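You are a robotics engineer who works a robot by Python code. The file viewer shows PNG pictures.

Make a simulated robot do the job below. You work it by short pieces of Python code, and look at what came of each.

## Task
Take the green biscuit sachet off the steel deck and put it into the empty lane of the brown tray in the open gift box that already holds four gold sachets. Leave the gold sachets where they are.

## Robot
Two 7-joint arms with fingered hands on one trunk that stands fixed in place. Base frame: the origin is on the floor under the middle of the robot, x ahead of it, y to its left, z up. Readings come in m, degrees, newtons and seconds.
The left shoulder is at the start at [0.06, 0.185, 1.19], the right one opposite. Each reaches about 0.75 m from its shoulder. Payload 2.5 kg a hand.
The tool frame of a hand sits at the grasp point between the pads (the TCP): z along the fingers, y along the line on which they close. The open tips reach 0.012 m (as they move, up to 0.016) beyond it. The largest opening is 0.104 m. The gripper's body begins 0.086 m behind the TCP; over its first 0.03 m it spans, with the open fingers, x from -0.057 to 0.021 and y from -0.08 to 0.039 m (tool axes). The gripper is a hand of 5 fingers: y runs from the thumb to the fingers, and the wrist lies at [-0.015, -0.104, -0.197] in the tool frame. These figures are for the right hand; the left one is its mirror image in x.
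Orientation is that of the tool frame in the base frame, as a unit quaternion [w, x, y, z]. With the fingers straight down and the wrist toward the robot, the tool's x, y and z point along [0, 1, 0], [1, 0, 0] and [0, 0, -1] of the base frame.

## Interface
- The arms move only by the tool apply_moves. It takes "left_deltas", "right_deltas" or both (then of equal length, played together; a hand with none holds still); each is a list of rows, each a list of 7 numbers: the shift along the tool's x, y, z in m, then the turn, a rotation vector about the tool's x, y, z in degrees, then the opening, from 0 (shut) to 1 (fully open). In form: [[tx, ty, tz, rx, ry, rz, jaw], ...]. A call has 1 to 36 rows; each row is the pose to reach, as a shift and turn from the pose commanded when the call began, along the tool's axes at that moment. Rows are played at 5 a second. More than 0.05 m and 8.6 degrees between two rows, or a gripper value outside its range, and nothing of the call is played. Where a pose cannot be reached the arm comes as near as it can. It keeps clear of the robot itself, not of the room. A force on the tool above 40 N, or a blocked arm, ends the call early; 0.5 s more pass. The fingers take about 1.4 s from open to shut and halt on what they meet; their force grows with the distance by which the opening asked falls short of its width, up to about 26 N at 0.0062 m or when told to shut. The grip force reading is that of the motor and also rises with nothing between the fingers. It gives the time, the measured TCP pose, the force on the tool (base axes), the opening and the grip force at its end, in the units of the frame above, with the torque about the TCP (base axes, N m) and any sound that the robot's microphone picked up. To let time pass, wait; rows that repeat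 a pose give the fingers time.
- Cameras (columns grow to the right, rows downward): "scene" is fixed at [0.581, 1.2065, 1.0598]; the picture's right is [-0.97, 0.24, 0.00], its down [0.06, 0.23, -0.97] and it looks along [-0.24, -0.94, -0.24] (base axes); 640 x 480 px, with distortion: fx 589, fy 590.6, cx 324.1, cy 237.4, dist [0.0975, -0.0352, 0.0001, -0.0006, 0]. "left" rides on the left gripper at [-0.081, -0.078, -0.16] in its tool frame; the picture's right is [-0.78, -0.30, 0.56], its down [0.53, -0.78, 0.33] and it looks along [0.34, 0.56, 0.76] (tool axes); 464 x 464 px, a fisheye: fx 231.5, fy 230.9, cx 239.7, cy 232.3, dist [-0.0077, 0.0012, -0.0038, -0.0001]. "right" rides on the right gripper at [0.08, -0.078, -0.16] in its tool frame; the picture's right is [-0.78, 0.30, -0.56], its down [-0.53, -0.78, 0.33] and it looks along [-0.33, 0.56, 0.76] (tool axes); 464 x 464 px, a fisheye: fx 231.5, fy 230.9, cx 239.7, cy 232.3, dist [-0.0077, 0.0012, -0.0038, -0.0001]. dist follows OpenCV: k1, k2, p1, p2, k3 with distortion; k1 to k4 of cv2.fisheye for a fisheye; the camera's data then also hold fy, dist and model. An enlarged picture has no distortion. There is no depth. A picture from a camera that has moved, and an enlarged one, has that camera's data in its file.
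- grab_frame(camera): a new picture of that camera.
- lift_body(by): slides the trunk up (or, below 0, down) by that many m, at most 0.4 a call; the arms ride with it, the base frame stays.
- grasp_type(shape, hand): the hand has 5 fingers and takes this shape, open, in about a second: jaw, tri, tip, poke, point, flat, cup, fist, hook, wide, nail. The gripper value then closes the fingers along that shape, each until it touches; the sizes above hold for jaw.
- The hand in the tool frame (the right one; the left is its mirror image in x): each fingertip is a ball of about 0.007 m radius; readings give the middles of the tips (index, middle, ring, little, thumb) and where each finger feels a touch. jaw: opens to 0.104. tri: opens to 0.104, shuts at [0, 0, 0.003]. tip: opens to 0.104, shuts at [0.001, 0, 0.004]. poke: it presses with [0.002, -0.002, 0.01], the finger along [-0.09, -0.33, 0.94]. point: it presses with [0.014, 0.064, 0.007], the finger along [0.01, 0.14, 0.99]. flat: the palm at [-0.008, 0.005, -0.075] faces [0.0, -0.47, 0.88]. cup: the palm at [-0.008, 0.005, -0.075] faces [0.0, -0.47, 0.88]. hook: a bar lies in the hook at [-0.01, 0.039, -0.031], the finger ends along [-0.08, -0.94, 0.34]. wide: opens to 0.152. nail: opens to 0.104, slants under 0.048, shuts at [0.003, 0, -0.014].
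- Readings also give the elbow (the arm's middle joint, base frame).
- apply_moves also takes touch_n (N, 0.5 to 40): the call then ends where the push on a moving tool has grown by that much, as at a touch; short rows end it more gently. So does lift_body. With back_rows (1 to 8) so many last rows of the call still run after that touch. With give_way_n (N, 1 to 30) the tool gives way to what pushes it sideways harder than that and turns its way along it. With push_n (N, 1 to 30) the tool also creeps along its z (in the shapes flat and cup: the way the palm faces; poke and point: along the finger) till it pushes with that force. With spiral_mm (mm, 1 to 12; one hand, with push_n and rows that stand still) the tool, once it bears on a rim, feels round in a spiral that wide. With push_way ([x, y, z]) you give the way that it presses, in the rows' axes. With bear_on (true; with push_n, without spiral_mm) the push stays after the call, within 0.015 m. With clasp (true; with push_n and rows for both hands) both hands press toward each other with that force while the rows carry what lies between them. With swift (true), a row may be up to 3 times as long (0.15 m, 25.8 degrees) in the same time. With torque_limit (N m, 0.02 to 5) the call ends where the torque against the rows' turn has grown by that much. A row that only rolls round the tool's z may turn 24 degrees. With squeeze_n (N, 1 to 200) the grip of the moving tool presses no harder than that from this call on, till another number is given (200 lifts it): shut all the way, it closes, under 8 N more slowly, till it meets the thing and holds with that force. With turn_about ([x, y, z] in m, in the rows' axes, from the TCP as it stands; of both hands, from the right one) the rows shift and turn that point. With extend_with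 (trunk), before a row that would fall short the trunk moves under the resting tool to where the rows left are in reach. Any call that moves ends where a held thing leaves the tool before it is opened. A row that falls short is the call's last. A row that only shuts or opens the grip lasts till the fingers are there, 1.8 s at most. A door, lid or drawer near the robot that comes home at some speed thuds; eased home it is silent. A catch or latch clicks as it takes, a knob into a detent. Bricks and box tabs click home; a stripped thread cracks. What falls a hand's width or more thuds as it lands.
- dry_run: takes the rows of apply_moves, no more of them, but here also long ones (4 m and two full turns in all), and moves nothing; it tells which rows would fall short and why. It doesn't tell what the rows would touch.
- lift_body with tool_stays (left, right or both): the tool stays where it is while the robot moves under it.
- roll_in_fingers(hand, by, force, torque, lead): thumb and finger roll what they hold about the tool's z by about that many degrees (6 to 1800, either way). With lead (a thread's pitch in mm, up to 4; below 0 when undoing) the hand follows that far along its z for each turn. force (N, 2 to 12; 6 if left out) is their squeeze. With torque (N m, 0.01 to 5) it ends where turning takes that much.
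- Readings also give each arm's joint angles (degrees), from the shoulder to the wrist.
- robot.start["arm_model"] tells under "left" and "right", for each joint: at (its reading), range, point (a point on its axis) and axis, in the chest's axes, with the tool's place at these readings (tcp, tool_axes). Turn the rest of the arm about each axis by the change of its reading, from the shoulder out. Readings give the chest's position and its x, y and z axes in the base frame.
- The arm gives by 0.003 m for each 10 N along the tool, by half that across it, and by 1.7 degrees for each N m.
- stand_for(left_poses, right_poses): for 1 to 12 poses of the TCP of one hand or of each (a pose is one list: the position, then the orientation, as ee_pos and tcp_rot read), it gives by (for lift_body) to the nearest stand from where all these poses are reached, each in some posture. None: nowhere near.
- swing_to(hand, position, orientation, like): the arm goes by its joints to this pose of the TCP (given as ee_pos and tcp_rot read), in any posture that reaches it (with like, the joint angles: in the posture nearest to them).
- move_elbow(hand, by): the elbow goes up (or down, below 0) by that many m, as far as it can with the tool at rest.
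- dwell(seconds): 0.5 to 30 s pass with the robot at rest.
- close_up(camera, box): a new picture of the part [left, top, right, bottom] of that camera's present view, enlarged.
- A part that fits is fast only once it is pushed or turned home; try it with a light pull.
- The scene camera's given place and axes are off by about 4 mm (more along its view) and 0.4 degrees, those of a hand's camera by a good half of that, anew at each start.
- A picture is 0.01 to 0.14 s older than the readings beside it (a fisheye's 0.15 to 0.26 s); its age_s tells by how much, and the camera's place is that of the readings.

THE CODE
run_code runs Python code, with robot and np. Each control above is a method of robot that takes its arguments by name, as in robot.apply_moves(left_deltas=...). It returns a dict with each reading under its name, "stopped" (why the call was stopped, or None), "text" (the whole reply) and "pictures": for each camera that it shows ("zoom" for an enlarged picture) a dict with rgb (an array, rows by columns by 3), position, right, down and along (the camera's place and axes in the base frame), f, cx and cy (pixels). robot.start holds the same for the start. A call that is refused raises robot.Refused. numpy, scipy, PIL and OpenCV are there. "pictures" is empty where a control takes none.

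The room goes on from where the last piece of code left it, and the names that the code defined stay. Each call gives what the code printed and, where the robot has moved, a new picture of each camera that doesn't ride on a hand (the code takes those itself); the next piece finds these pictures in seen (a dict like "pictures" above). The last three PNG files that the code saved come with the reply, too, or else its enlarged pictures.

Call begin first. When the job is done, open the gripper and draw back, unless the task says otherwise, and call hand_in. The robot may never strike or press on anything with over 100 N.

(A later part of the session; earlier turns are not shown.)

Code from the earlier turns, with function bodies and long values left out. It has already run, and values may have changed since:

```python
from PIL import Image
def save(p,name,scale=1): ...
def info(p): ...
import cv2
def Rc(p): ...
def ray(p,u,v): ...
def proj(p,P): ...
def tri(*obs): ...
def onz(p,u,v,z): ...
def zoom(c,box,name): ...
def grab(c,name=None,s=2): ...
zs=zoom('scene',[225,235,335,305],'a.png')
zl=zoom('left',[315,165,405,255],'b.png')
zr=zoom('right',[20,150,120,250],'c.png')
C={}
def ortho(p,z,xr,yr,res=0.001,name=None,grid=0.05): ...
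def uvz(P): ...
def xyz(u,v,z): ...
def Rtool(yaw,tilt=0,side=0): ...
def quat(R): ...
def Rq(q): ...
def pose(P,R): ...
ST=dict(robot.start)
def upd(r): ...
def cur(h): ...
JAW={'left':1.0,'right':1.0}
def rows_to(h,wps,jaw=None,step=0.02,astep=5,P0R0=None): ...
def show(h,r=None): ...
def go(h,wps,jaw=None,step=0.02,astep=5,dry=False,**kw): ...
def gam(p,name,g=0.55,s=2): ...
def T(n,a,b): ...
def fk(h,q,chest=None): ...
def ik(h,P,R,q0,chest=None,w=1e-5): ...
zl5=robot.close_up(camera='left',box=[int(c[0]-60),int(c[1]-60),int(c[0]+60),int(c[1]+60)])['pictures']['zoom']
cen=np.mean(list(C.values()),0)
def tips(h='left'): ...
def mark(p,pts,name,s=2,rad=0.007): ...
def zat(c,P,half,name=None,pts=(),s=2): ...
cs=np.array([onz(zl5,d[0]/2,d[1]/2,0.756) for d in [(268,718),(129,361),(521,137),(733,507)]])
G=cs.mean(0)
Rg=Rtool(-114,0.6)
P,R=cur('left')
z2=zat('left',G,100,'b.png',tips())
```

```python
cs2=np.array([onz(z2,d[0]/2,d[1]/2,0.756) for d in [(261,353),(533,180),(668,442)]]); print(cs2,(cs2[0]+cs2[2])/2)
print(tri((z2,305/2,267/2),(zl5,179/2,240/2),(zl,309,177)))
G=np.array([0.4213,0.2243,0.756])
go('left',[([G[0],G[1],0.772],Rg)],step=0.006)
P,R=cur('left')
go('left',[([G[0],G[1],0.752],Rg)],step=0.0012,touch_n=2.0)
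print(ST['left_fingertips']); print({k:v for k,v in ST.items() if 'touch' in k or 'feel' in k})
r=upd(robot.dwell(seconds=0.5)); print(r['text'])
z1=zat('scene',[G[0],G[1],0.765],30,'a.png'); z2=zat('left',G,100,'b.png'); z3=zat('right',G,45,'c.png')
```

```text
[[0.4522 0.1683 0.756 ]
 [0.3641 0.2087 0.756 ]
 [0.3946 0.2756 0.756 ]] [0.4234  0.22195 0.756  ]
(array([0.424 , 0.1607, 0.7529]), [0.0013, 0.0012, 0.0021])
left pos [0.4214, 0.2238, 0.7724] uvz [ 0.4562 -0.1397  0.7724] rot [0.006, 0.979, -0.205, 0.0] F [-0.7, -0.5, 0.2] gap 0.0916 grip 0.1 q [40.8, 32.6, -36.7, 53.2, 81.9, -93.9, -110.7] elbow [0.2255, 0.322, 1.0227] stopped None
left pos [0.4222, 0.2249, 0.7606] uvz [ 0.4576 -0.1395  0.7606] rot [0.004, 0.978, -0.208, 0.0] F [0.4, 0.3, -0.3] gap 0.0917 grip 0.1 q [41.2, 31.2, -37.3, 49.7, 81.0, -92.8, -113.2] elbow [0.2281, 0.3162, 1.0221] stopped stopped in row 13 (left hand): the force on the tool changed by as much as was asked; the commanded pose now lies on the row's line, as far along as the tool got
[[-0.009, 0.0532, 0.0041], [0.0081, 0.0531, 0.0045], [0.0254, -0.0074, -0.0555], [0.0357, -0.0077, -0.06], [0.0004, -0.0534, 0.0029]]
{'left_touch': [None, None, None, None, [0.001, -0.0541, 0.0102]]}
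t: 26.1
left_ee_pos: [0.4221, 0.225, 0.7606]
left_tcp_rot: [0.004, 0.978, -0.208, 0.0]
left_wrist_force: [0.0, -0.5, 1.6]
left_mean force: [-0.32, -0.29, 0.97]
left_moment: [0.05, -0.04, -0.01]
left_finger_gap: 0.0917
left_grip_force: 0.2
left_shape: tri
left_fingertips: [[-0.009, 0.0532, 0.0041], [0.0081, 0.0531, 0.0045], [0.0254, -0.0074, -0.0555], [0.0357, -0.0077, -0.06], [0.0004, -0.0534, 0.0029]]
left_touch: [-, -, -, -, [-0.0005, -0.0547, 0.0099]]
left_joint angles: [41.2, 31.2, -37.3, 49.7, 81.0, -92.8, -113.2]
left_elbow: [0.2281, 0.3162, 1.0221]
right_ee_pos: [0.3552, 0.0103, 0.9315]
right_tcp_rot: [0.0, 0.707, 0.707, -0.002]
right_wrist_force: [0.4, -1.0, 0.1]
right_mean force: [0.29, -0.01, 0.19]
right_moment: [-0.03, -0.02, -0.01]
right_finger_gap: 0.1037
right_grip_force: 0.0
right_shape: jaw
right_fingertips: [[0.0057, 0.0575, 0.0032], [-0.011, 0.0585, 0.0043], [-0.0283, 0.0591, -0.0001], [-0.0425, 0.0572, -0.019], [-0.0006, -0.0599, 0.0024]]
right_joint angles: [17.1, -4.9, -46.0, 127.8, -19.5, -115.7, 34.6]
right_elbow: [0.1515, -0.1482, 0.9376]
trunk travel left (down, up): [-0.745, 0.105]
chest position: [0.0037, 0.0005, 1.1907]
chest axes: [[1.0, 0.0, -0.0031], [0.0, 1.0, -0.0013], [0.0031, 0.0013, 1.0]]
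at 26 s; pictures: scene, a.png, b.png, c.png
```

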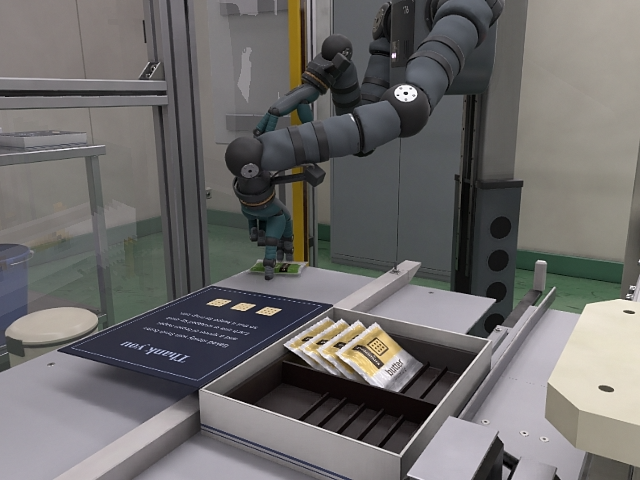

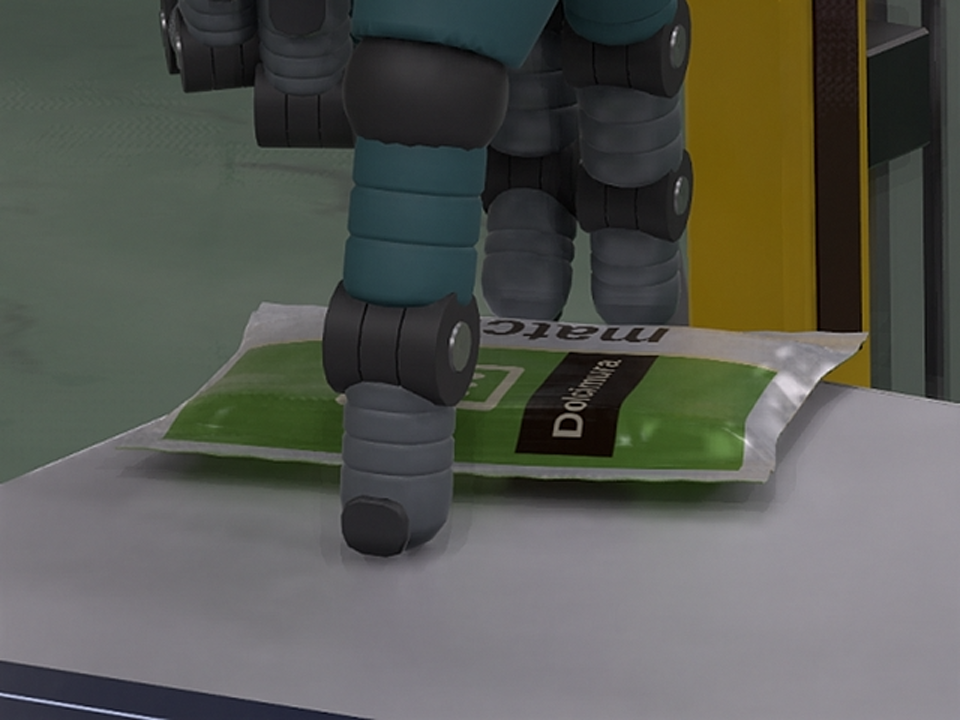

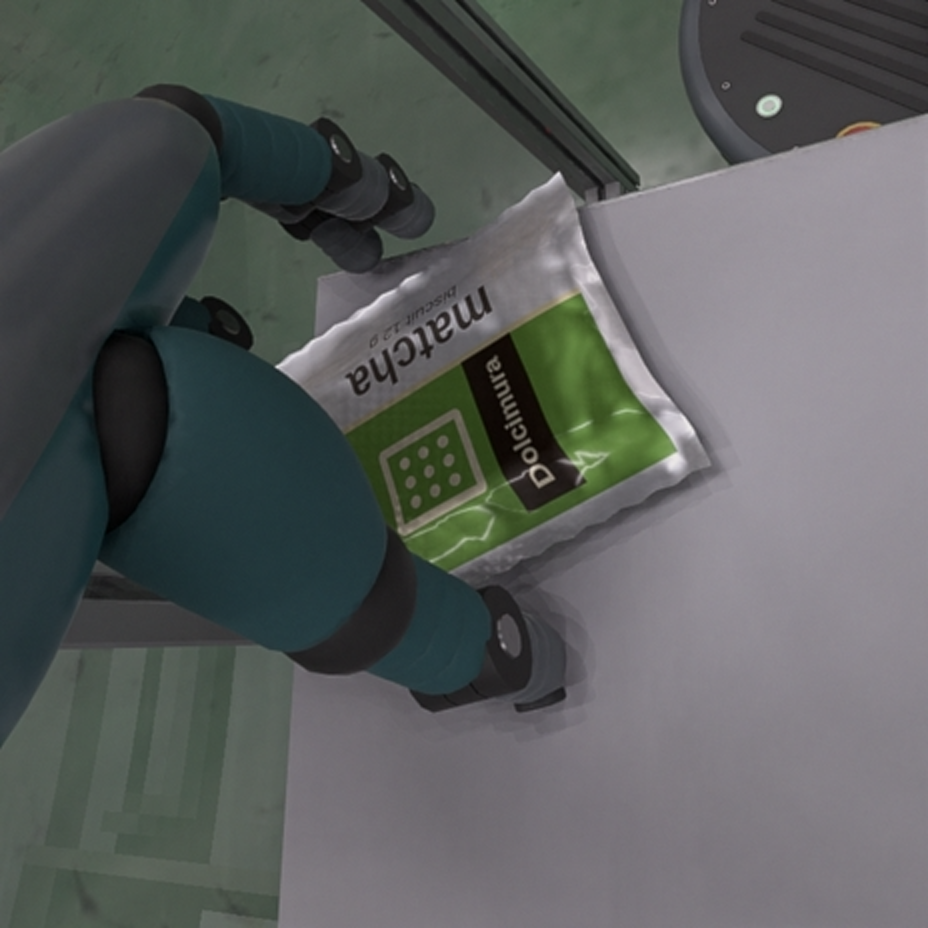

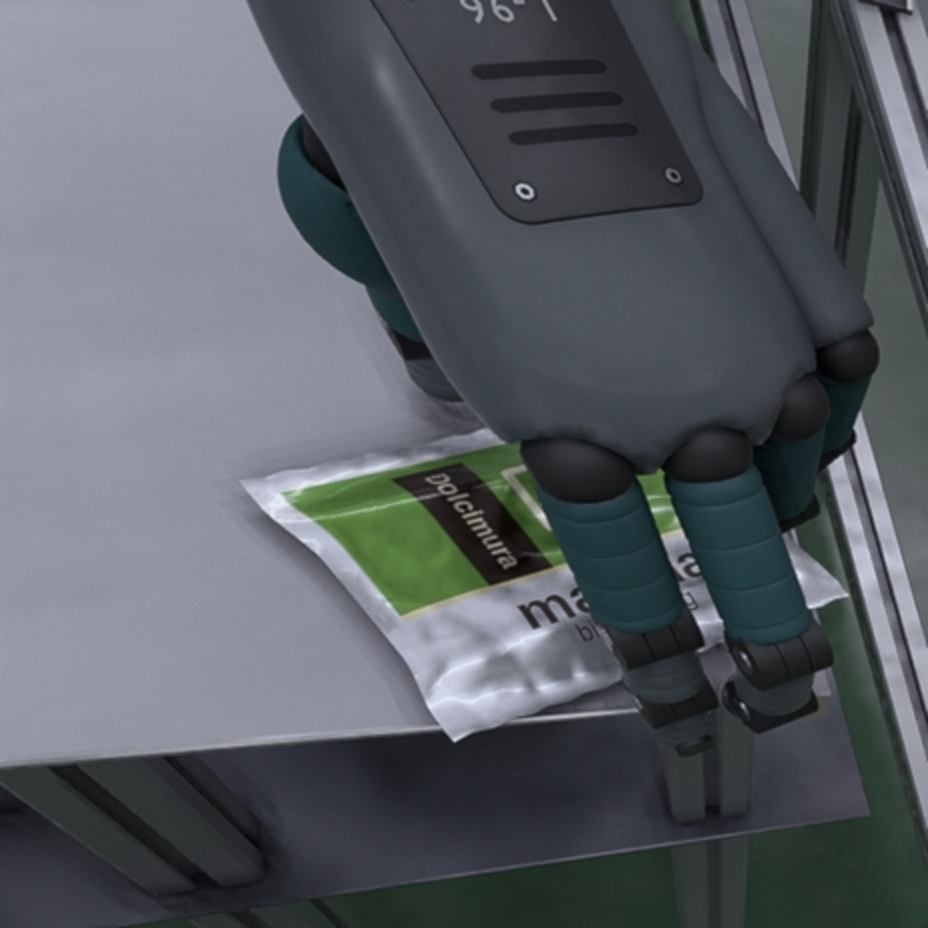

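```python
upd(robot.apply_moves(left_deltas=[[0,0,-0.001,0,0,0,0.88]]*2)); show('left')
rows=[[0,0,0,0,0,0,float(j)] for j in np.linspace(0.86,0.56,11)]+[[0,0,0,0,0,0,0.56]]*3
r=upd(robot.apply_moves(left_deltas=rows,squeeze_n=4)); JAW['left']=0.56
show('left'); print(ST['left_fingertips'],ST.get('left_touch'))
robot.dwell(seconds=0.5)
z1=zat('scene',[G[0],G[1],0.765],30,'a.png'); z2=zat('left',G,100,'b.png'); z3=zat('right',G,45,'c.png')
```

```text
left pos [0.4229, 0.2253, 0.7617] uvz [ 0.4583 -0.1397  0.7617] rot [0.004, 0.978, -0.208, -0.001] F [-0.8, -0.1, 0.0] gap 0.0924 grip 0.1 q [41.3, 31.3, -37.2, 49.9, 81.1, -93.0, -113.1] elbow [0.2276, 0.3138, 1.0214] stopped None
left pos [0.4222, 0.2238, 0.7621] uvz [ 0.4568 -0.1403  0.7621] rot [0.004, 0.978, -0.208, 0.0] F [1.3, 0.1, 2.1] gap 0.0692 grip 4.3 q [41.3, 31.3, -37.2, 50.0, 81.0, -93.0, -113.0] elbow [0.2276, 0.3129, 1.0255] stopped None
[[-0.0083, 0.0427, 0.0042], [0.009, 0.0417, 0.0034], [0.0253, -0.0047, -0.0624], [0.0371, -0.0068, -0.0672], [-0.0004, -0.0398, 0.0033]] [[-0.0086, 0.0359, 0.0074], [0.0099, 0.0382, 0.0096], None, None, [-0.0024, -0.039, 0.0097]]
at 31 s; pictures: scene, a.png, b.png, c.png
```

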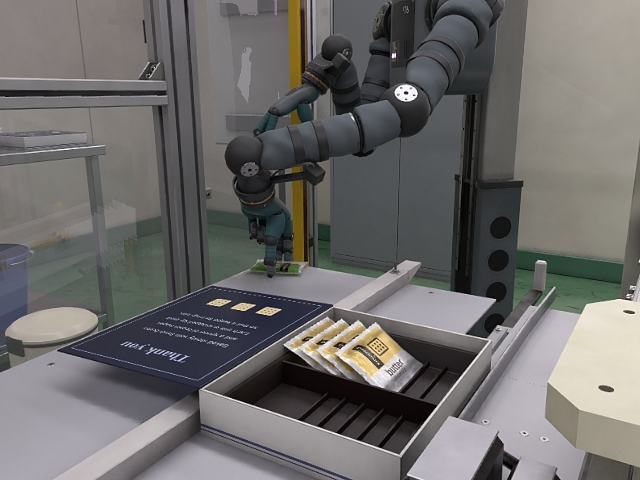

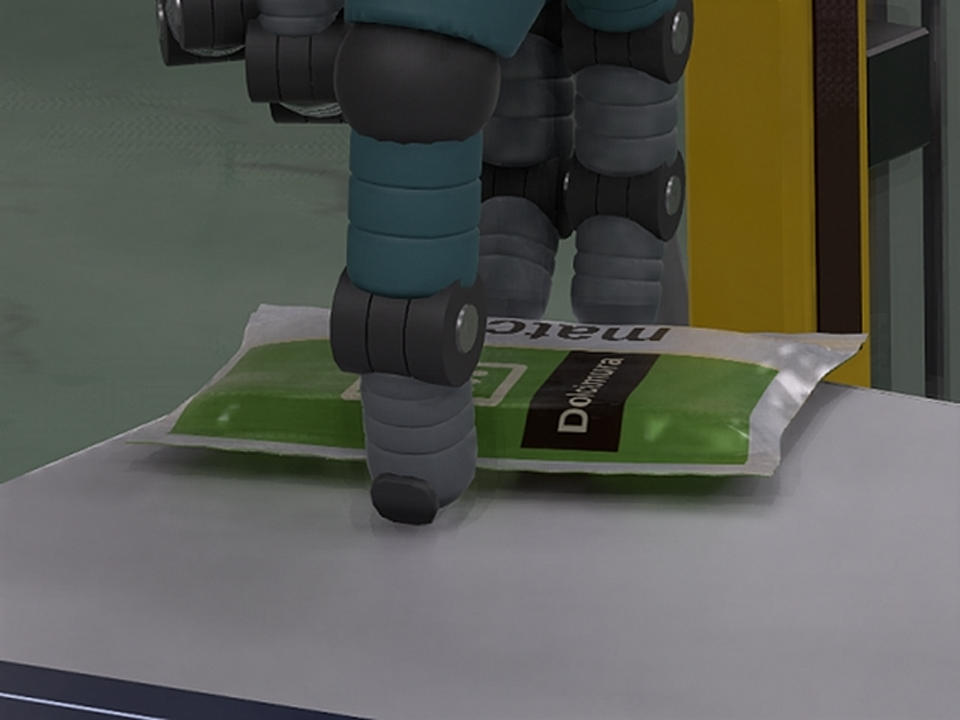

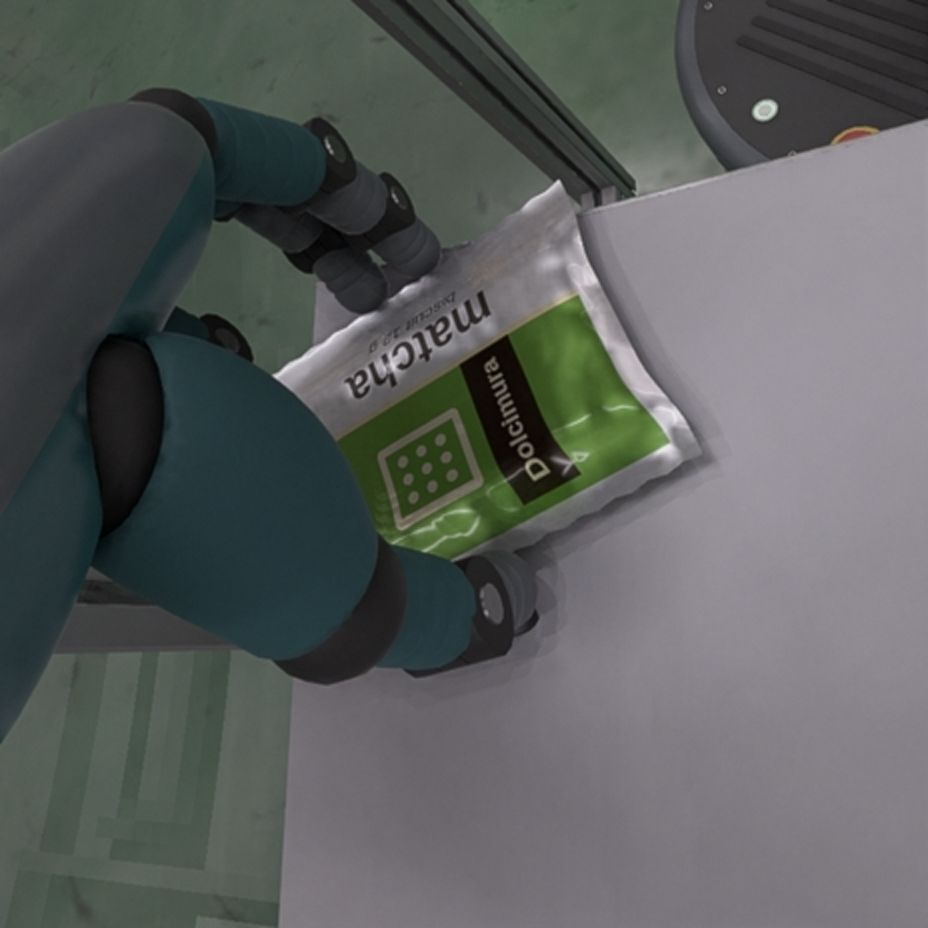

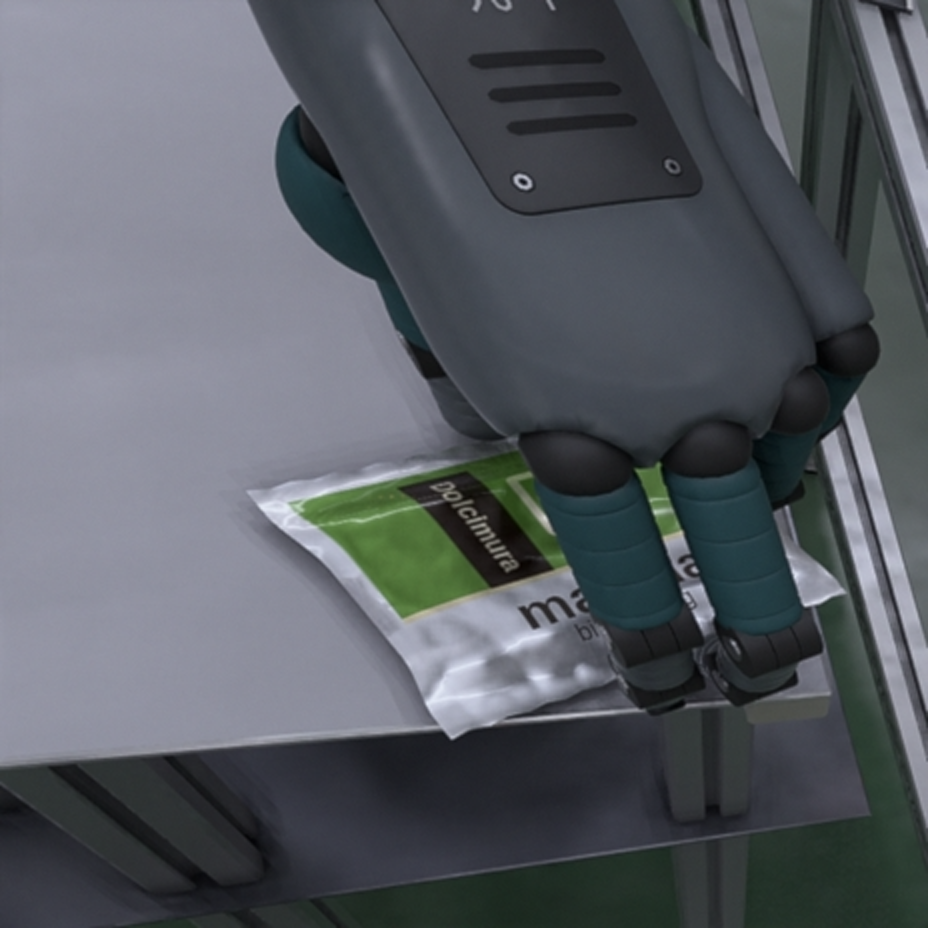

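```python
r=upd(robot.apply_moves(left_deltas=[[0,0,-0.001*i,0,0,0,0.56] for i in range(1,7)]+[[0,0,-0.006,0,0,0,0.56]]*2))
show('left'); print(ST['left_fingertips'],r.get('left_touch'))
robot.dwell(seconds=0.5)
z1=zat('scene',[G[0],G[1],0.765],30,'a.png'); z2=zat('left',G,100,'b.png'); z3=zat('right',G,45,'c.png')
```

```text
left pos [0.4221, 0.2236, 0.7669] uvz [ 0.4566 -0.1404  0.7669] rot [0.003, 0.978, -0.208, -0.001] F [0.6, 0.0, -0.1] gap 0.0555 grip 1.3 q [41.1, 31.9, -36.9, 51.6, 81.3, -93.6, -111.9] elbow [0.2254, 0.3168, 1.0232] stopped None
[[-0.0086, 0.0364, 0.0034], [0.0093, 0.0357, 0.0037], [0.0248, -0.0071, -0.0585], [0.0367, -0.0078, -0.0656], [0.0006, -0.0342, 0.0023]] [None, [0.0047, 0.0362, 0.0102], None, None, [-0.0001, -0.032, 0.0098]]
at 33 s; pictures: scene, a.png, b.png, c.png
```

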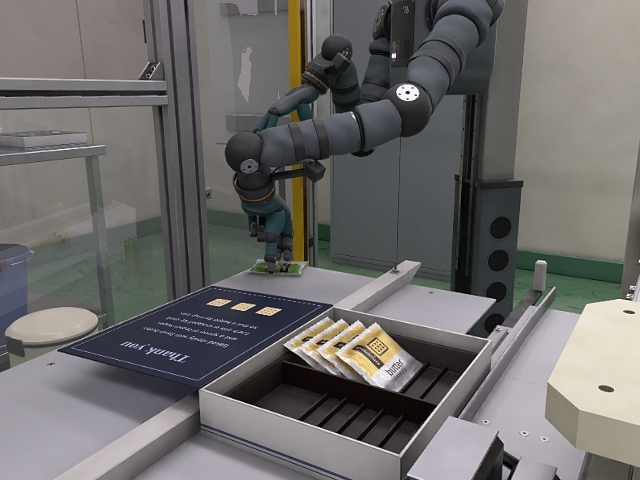

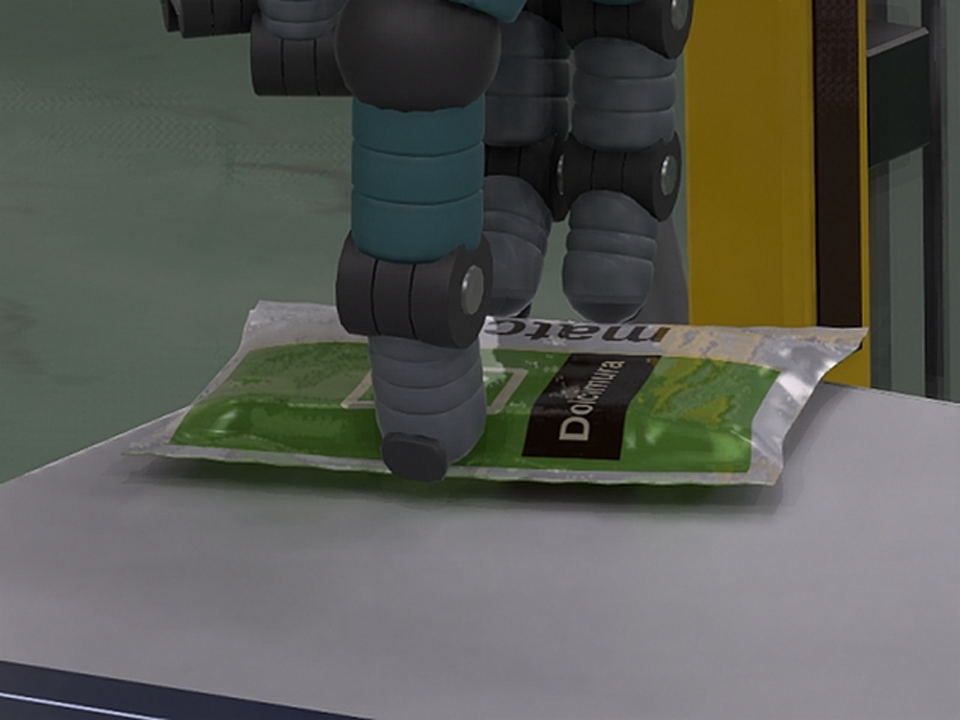

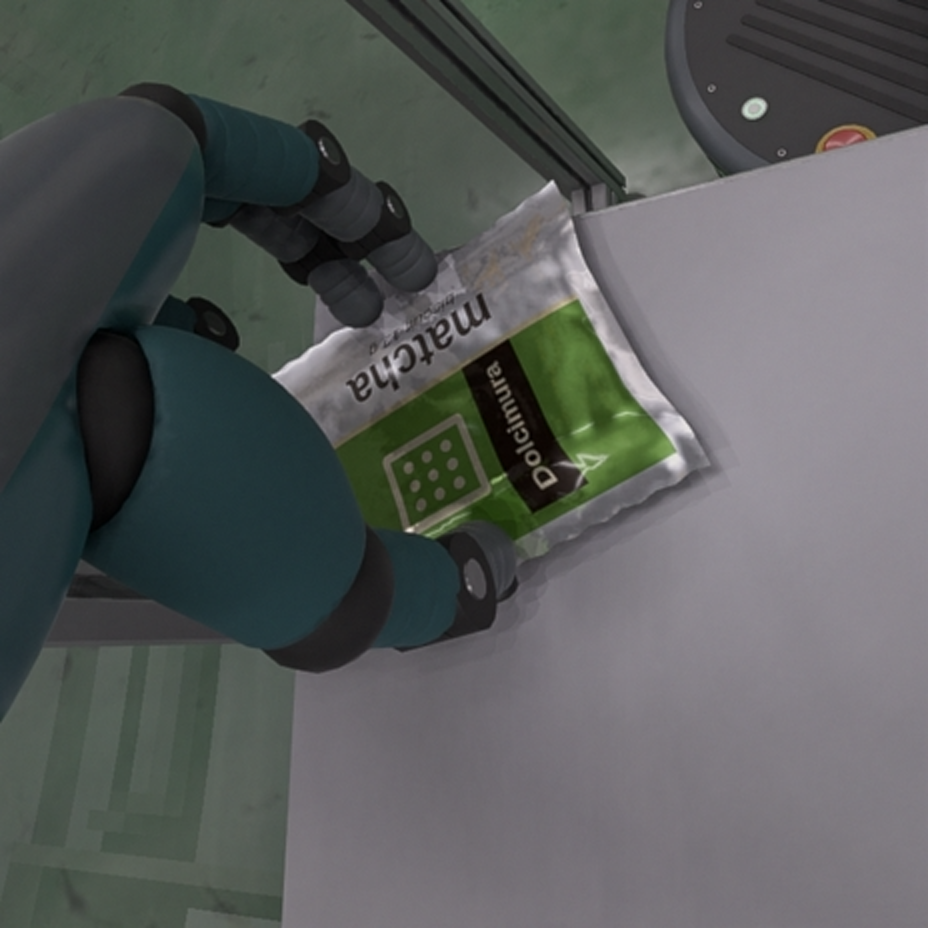

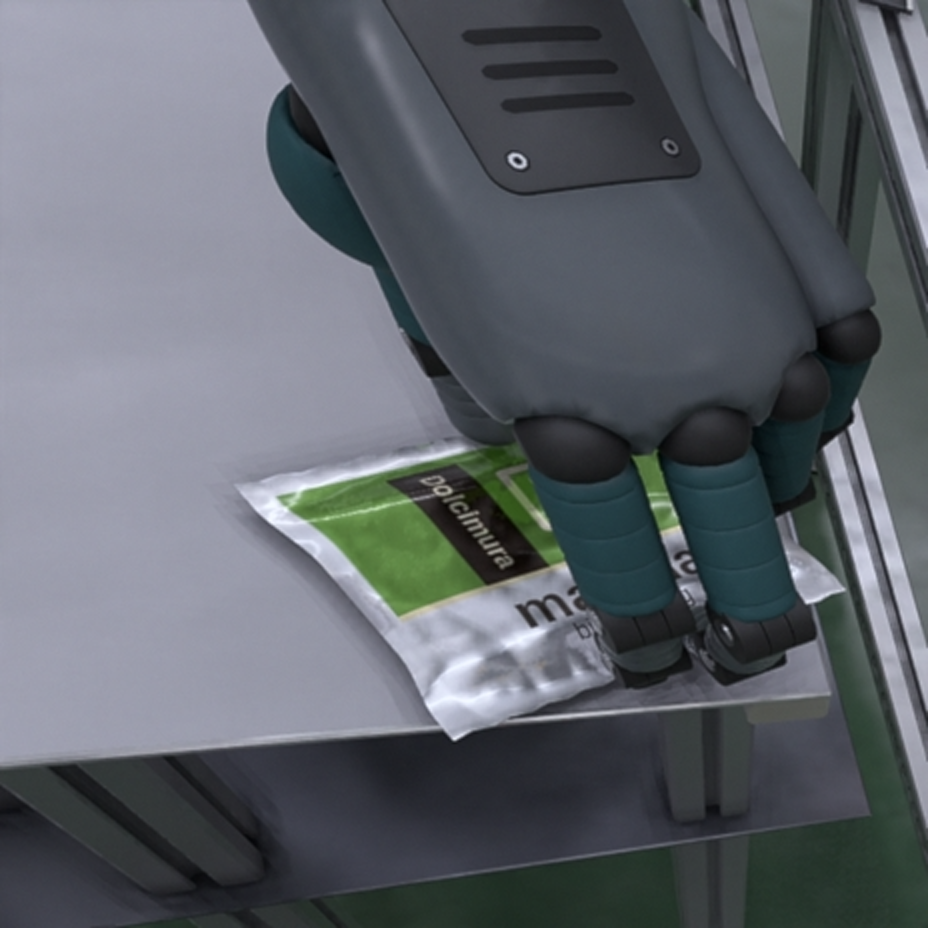

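```python
P,R=cur('left')
go('left',[(P+[0,0,0.008],R)],step=0.003)
upd(robot.apply_moves(left_deltas=[[0,0,0,0,0,0,0.84]]*2)); JAW['left']=0.84
robot.dwell(seconds=0.5)
z2=zat('left',G,100,'b.png')
G=np.array([0.4220,0.2240,0.757])
Rg=Rtool(-114,0.7)
go('left',[([G[0],G[1],0.765],Rg)],step=0.003)
r=go('left',[([G[0],G[1],0.758],Rg)],step=0.0006,touch_n=1.5); print(r.get('left_touch'))
for j in (0.78,0.74,0.70):
    r=upd(robot.apply_moves(left_deltas=[[0,0,0,0,0,0,j]]*3,squeeze_n=2)); JAW['left']=j
    print(j,r['left_finger_gap'],r['left_grip_force'],r['left_wrist_force'],r['left_ee_pos'],r.get('left_touch'),[r['left_fingertips'][i] for i in (0,1,4)])
robot.dwell(seconds=0.5)
z1=zat('scene',[G[0],G[1],0.765],30,'a.png'); z2=zat('left',G,100,'b.png'); z3=zat('right',G,45,'c.png')
```

```text
left pos [0.423, 0.2259, 0.7709] uvz [ 0.4588 -0.1394  0.7709] rot [0.004, 0.978, -0.208, -0.001] F [-0.7, -0.1, -0.2] gap 0.0578 grip 0.0 q [41.1, 32.2, -36.7, 52.3, 81.4, -94.0, -111.4] elbow [0.2247, 0.3198, 1.0269] stopped stopped in row 3 (left hand): the held thing left the tool; the commanded pose is now the measured one
left pos [0.4209, 0.2222, 0.7636] uvz [ 0.4547 -0.1405  0.7636] rot [0.004, 0.978, -0.208, 0.0] F [-0.3, -0.9, -0.7] gap 0.0885 grip 0.1 q [40.6, 31.7, -36.9, 51.9, 81.1, -93.2, -111.7] elbow [0.2235, 0.3188, 1.023] stopped None
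left pos [0.4223, 0.2251, 0.7621] uvz [ 0.4578 -0.1394  0.7621] rot [0.008, 0.978, -0.209, -0.001] F [-0.7, -0.7, 0.6] gap 0.0888 grip 0.1 q [41.6, 30.9, -37.0, 48.7, 81.1, -93.3, -113.9] elbow [0.2278, 0.3129, 1.0231] stopped stopped in row 9 (left hand): the force on the tool changed by as much as was asked; the commanded pose now lies on the row's line, as far along as the tool got
[None, [0.013, 0.0534, 0.0126], None, None, [-0.0004, -0.0523, 0.0104]]
0.78 0.0889 1.7 [-0.1, 0.2, 1.6] [0.4223, 0.2255, 0.7624] [None, None, None, None, [-0.0015, -0.0517, 0.0114]] [[-0.0091, 0.0496, 0.0035], [0.0093, 0.0507, 0.0037], [-0.0003, -0.0502, 0.0048]]
0.74 0.0886 2.0 [-0.5, 0.6, 1.3] [0.4223, 0.2255, 0.7624] [None, [0.0121, 0.0524, 0.0118], None, None, [-0.0021, -0.0534, 0.0101]] [[-0.0091, 0.0496, 0.0035], [0.0081, 0.0501, 0.0034], [-0.0003, -0.0502, 0.0048]]
0.7 0.0886 2.2 [-0.6, 0.7, 2.2] [0.4223, 0.2254, 0.7624] [None, [0.0118, 0.052, 0.0118], None, None, [-0.0025, -0.0532, 0.0109]] [[-0.0091, 0.0496, 0.0035], [0.0081, 0.0501, 0.0034], [-0.0003, -0.0502, 0.0048]]
at 42 s; pictures: scene, a.png, b.png, c.png
```

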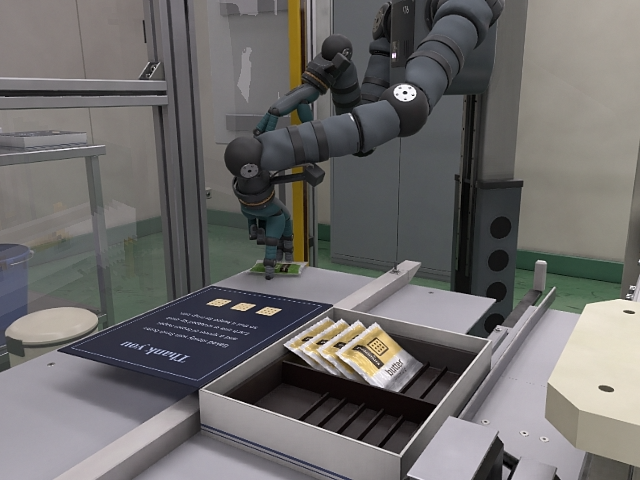

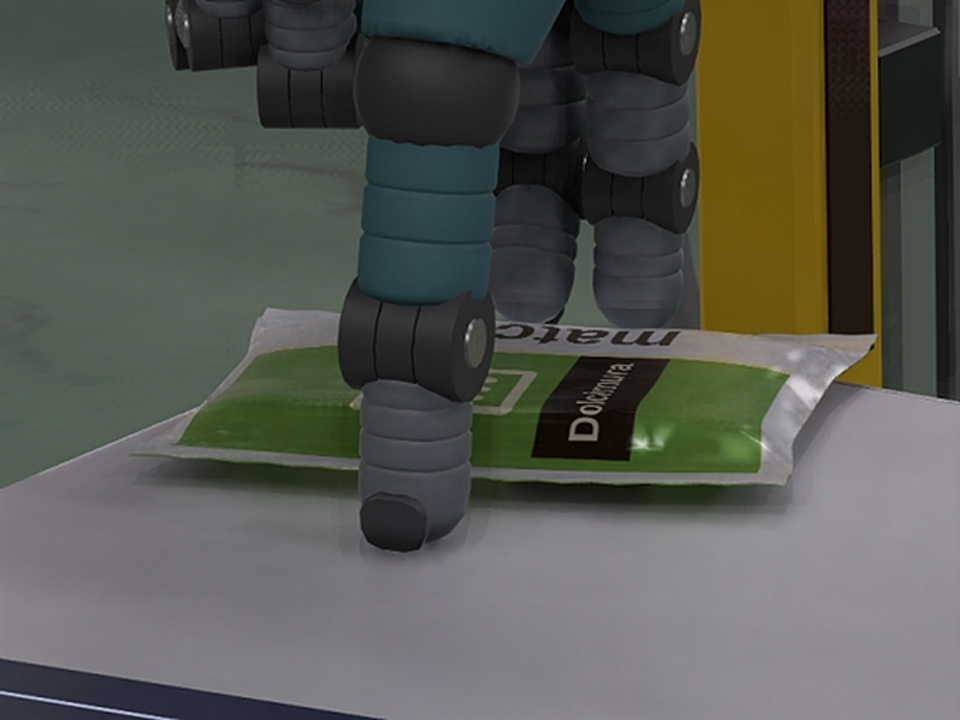

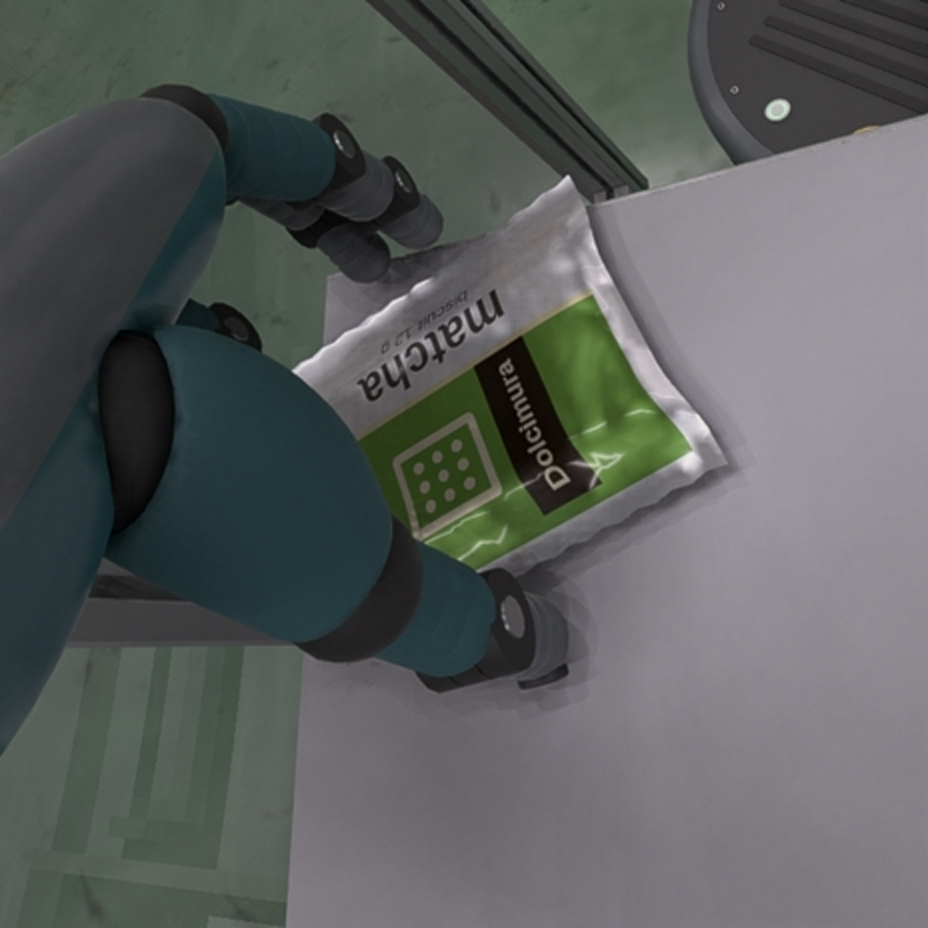

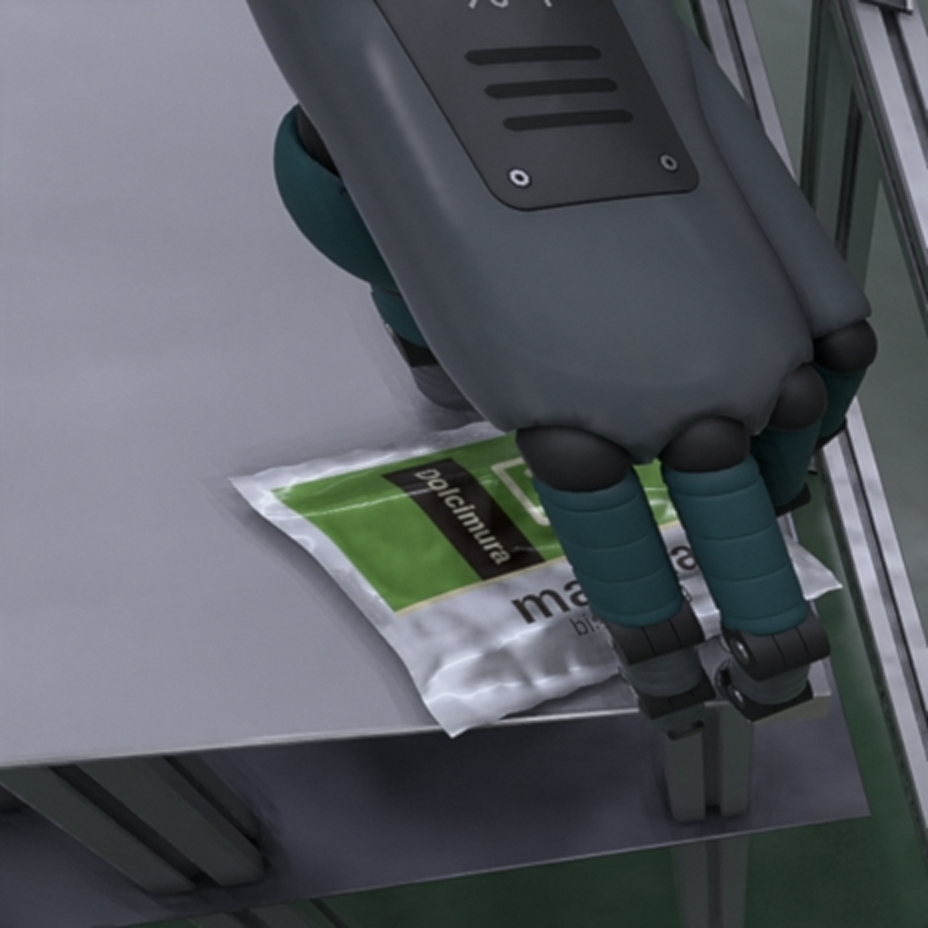

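```python
def st(r): print(r['left_finger_gap'],r['left_grip_force'],r['left_wrist_force'],r['left_ee_pos'],r.get('left_touch'),[r['left_fingertips'][i] for i in (0,1,4)],r['stopped'])
r=upd(robot.apply_moves(left_deltas=[[0,0,-0.0005,0,0,0,0.78],[0,0,-0.001,0,0,0,0.78],[0,0,-0.001,0,0,0,0.78]])); st(r)
for j in (0.74,0.70):
    r=upd(robot.apply_moves(left_deltas=[[0,0,0,0,0,0,j]]*3,squeeze_n=2)); JAW['left']=j; st(r)
robot.dwell(seconds=0.5)
z1=zat('scene',[G[0],G[1],0.765],30,'a.png'); z2=zat('left',G,100,'b.png'); z3=zat('right',G,45,'c.png')
```

```text
0.0883 2.0 [0.7, 0.0, 0.6] [0.4218, 0.2253, 0.7605] [None, None, None, None, [-0.0007, -0.0504, 0.0107]] [[-0.0091, 0.0496, 0.0035], [0.0081, 0.0501, 0.0034], [0.0001, -0.049, 0.0049]] stopped in row 3 (left hand): the held thing left the tool; the commanded pose is now the measured one
0.0883 1.9 [0.5, 0.0, 0.5] [0.4218, 0.2253, 0.7606] [None, None, None, None, [-0.0004, -0.0499, 0.012]] [[-0.0091, 0.0496, 0.0035], [0.0081, 0.0501, 0.0034], [0.0001, -0.049, 0.0049]] None
0.0883 2.2 [0.9, -0.4, -0.5] [0.4218, 0.2253, 0.7606] [None, None, None, None, [-0.0009, -0.0496, 0.0106]] [[-0.0091, 0.0496, 0.0035], [0.0081, 0.0501, 0.0034], [0.0001, -0.049, 0.0049]] None
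at 56 s; pictures: scene, a.png, b.png, c.png
```

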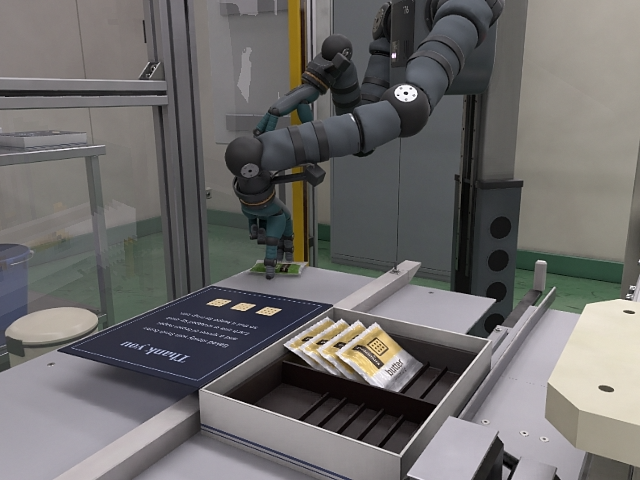

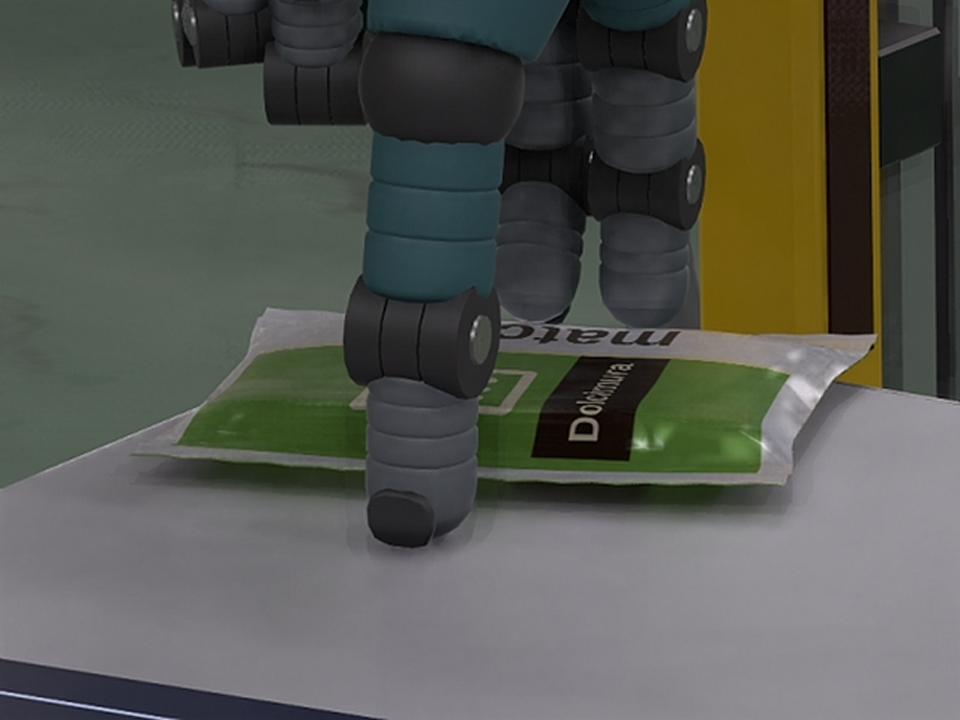

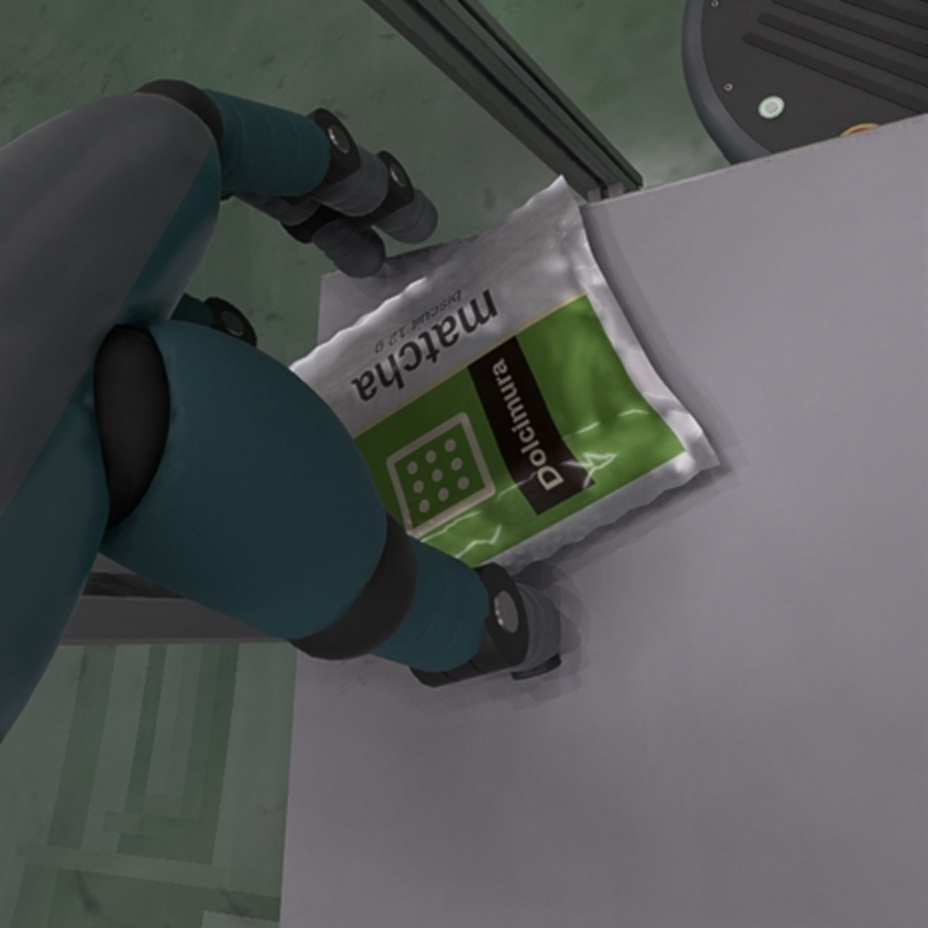

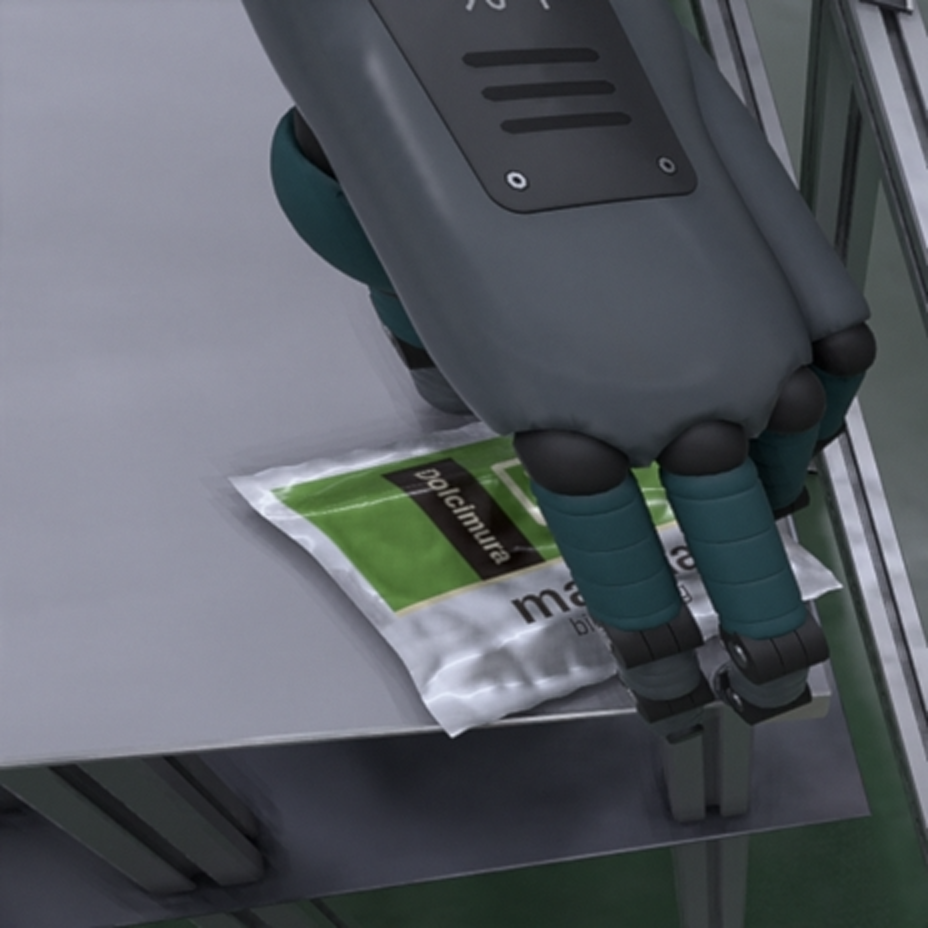

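```python
r=upd(robot.apply_moves(left_deltas=[[0,0,0,0,0,0,0.88]]*2)); st(r)
r=upd(robot.apply_moves(left_deltas=[[0,0,-0.001,0,0,0,0.88]]*3)); st(r)
for j in (0.80,0.75,0.70):
    r=upd(robot.apply_moves(left_deltas=[[0,0,0,0,0,0,j]]*2,squeeze_n=3)); JAW['left']=j; st(r)
robot.dwell(seconds=0.5)
z1=zat('scene',[G[0],G[1],0.765],30,'a.png'); z2=zat('left',G,100,'b.png'); z3=zat('right',G,45,'c.png')
```

```text
0.092 0.1 [-0.5, -0.4, -0.1] [0.4217, 0.2254, 0.7603] None [[-0.0091, 0.0527, 0.004], [0.0097, 0.0539, 0.0044], [-0.0001, -0.0543, 0.0031]] None
0.0912 0.1 [-0.3, 0.0, -0.5] [0.4225, 0.2246, 0.7627] None [[-0.0091, 0.0527, 0.004], [0.0097, 0.0539, 0.0044], [-0.0007, -0.0528, 0.0029]] None
0.0843 0.0 [-0.1, 0.3, 0.3] [0.4226, 0.2248, 0.7626] None [[-0.0091, 0.0491, 0.0039], [0.0093, 0.0481, 0.0046], [-0.0001, -0.0481, 0.0032]] None
0.0788 0.1 [0.8, -0.4, 0.1] [0.4226, 0.2248, 0.7626] None [[-0.0085, 0.0459, 0.0043], [0.0095, 0.0461, 0.0035], [-0.0001, -0.0474, 0.0019]] None
0.0734 0.0 [-0.1, -0.2, -0.4] [0.4226, 0.2248, 0.7626] None [[-0.0082, 0.0432, 0.0036], [0.0089, 0.044, 0.0037], [0.0001, -0.044, 0.0027]] None
at 63 s; pictures: scene, a.png, b.png, c.png
```

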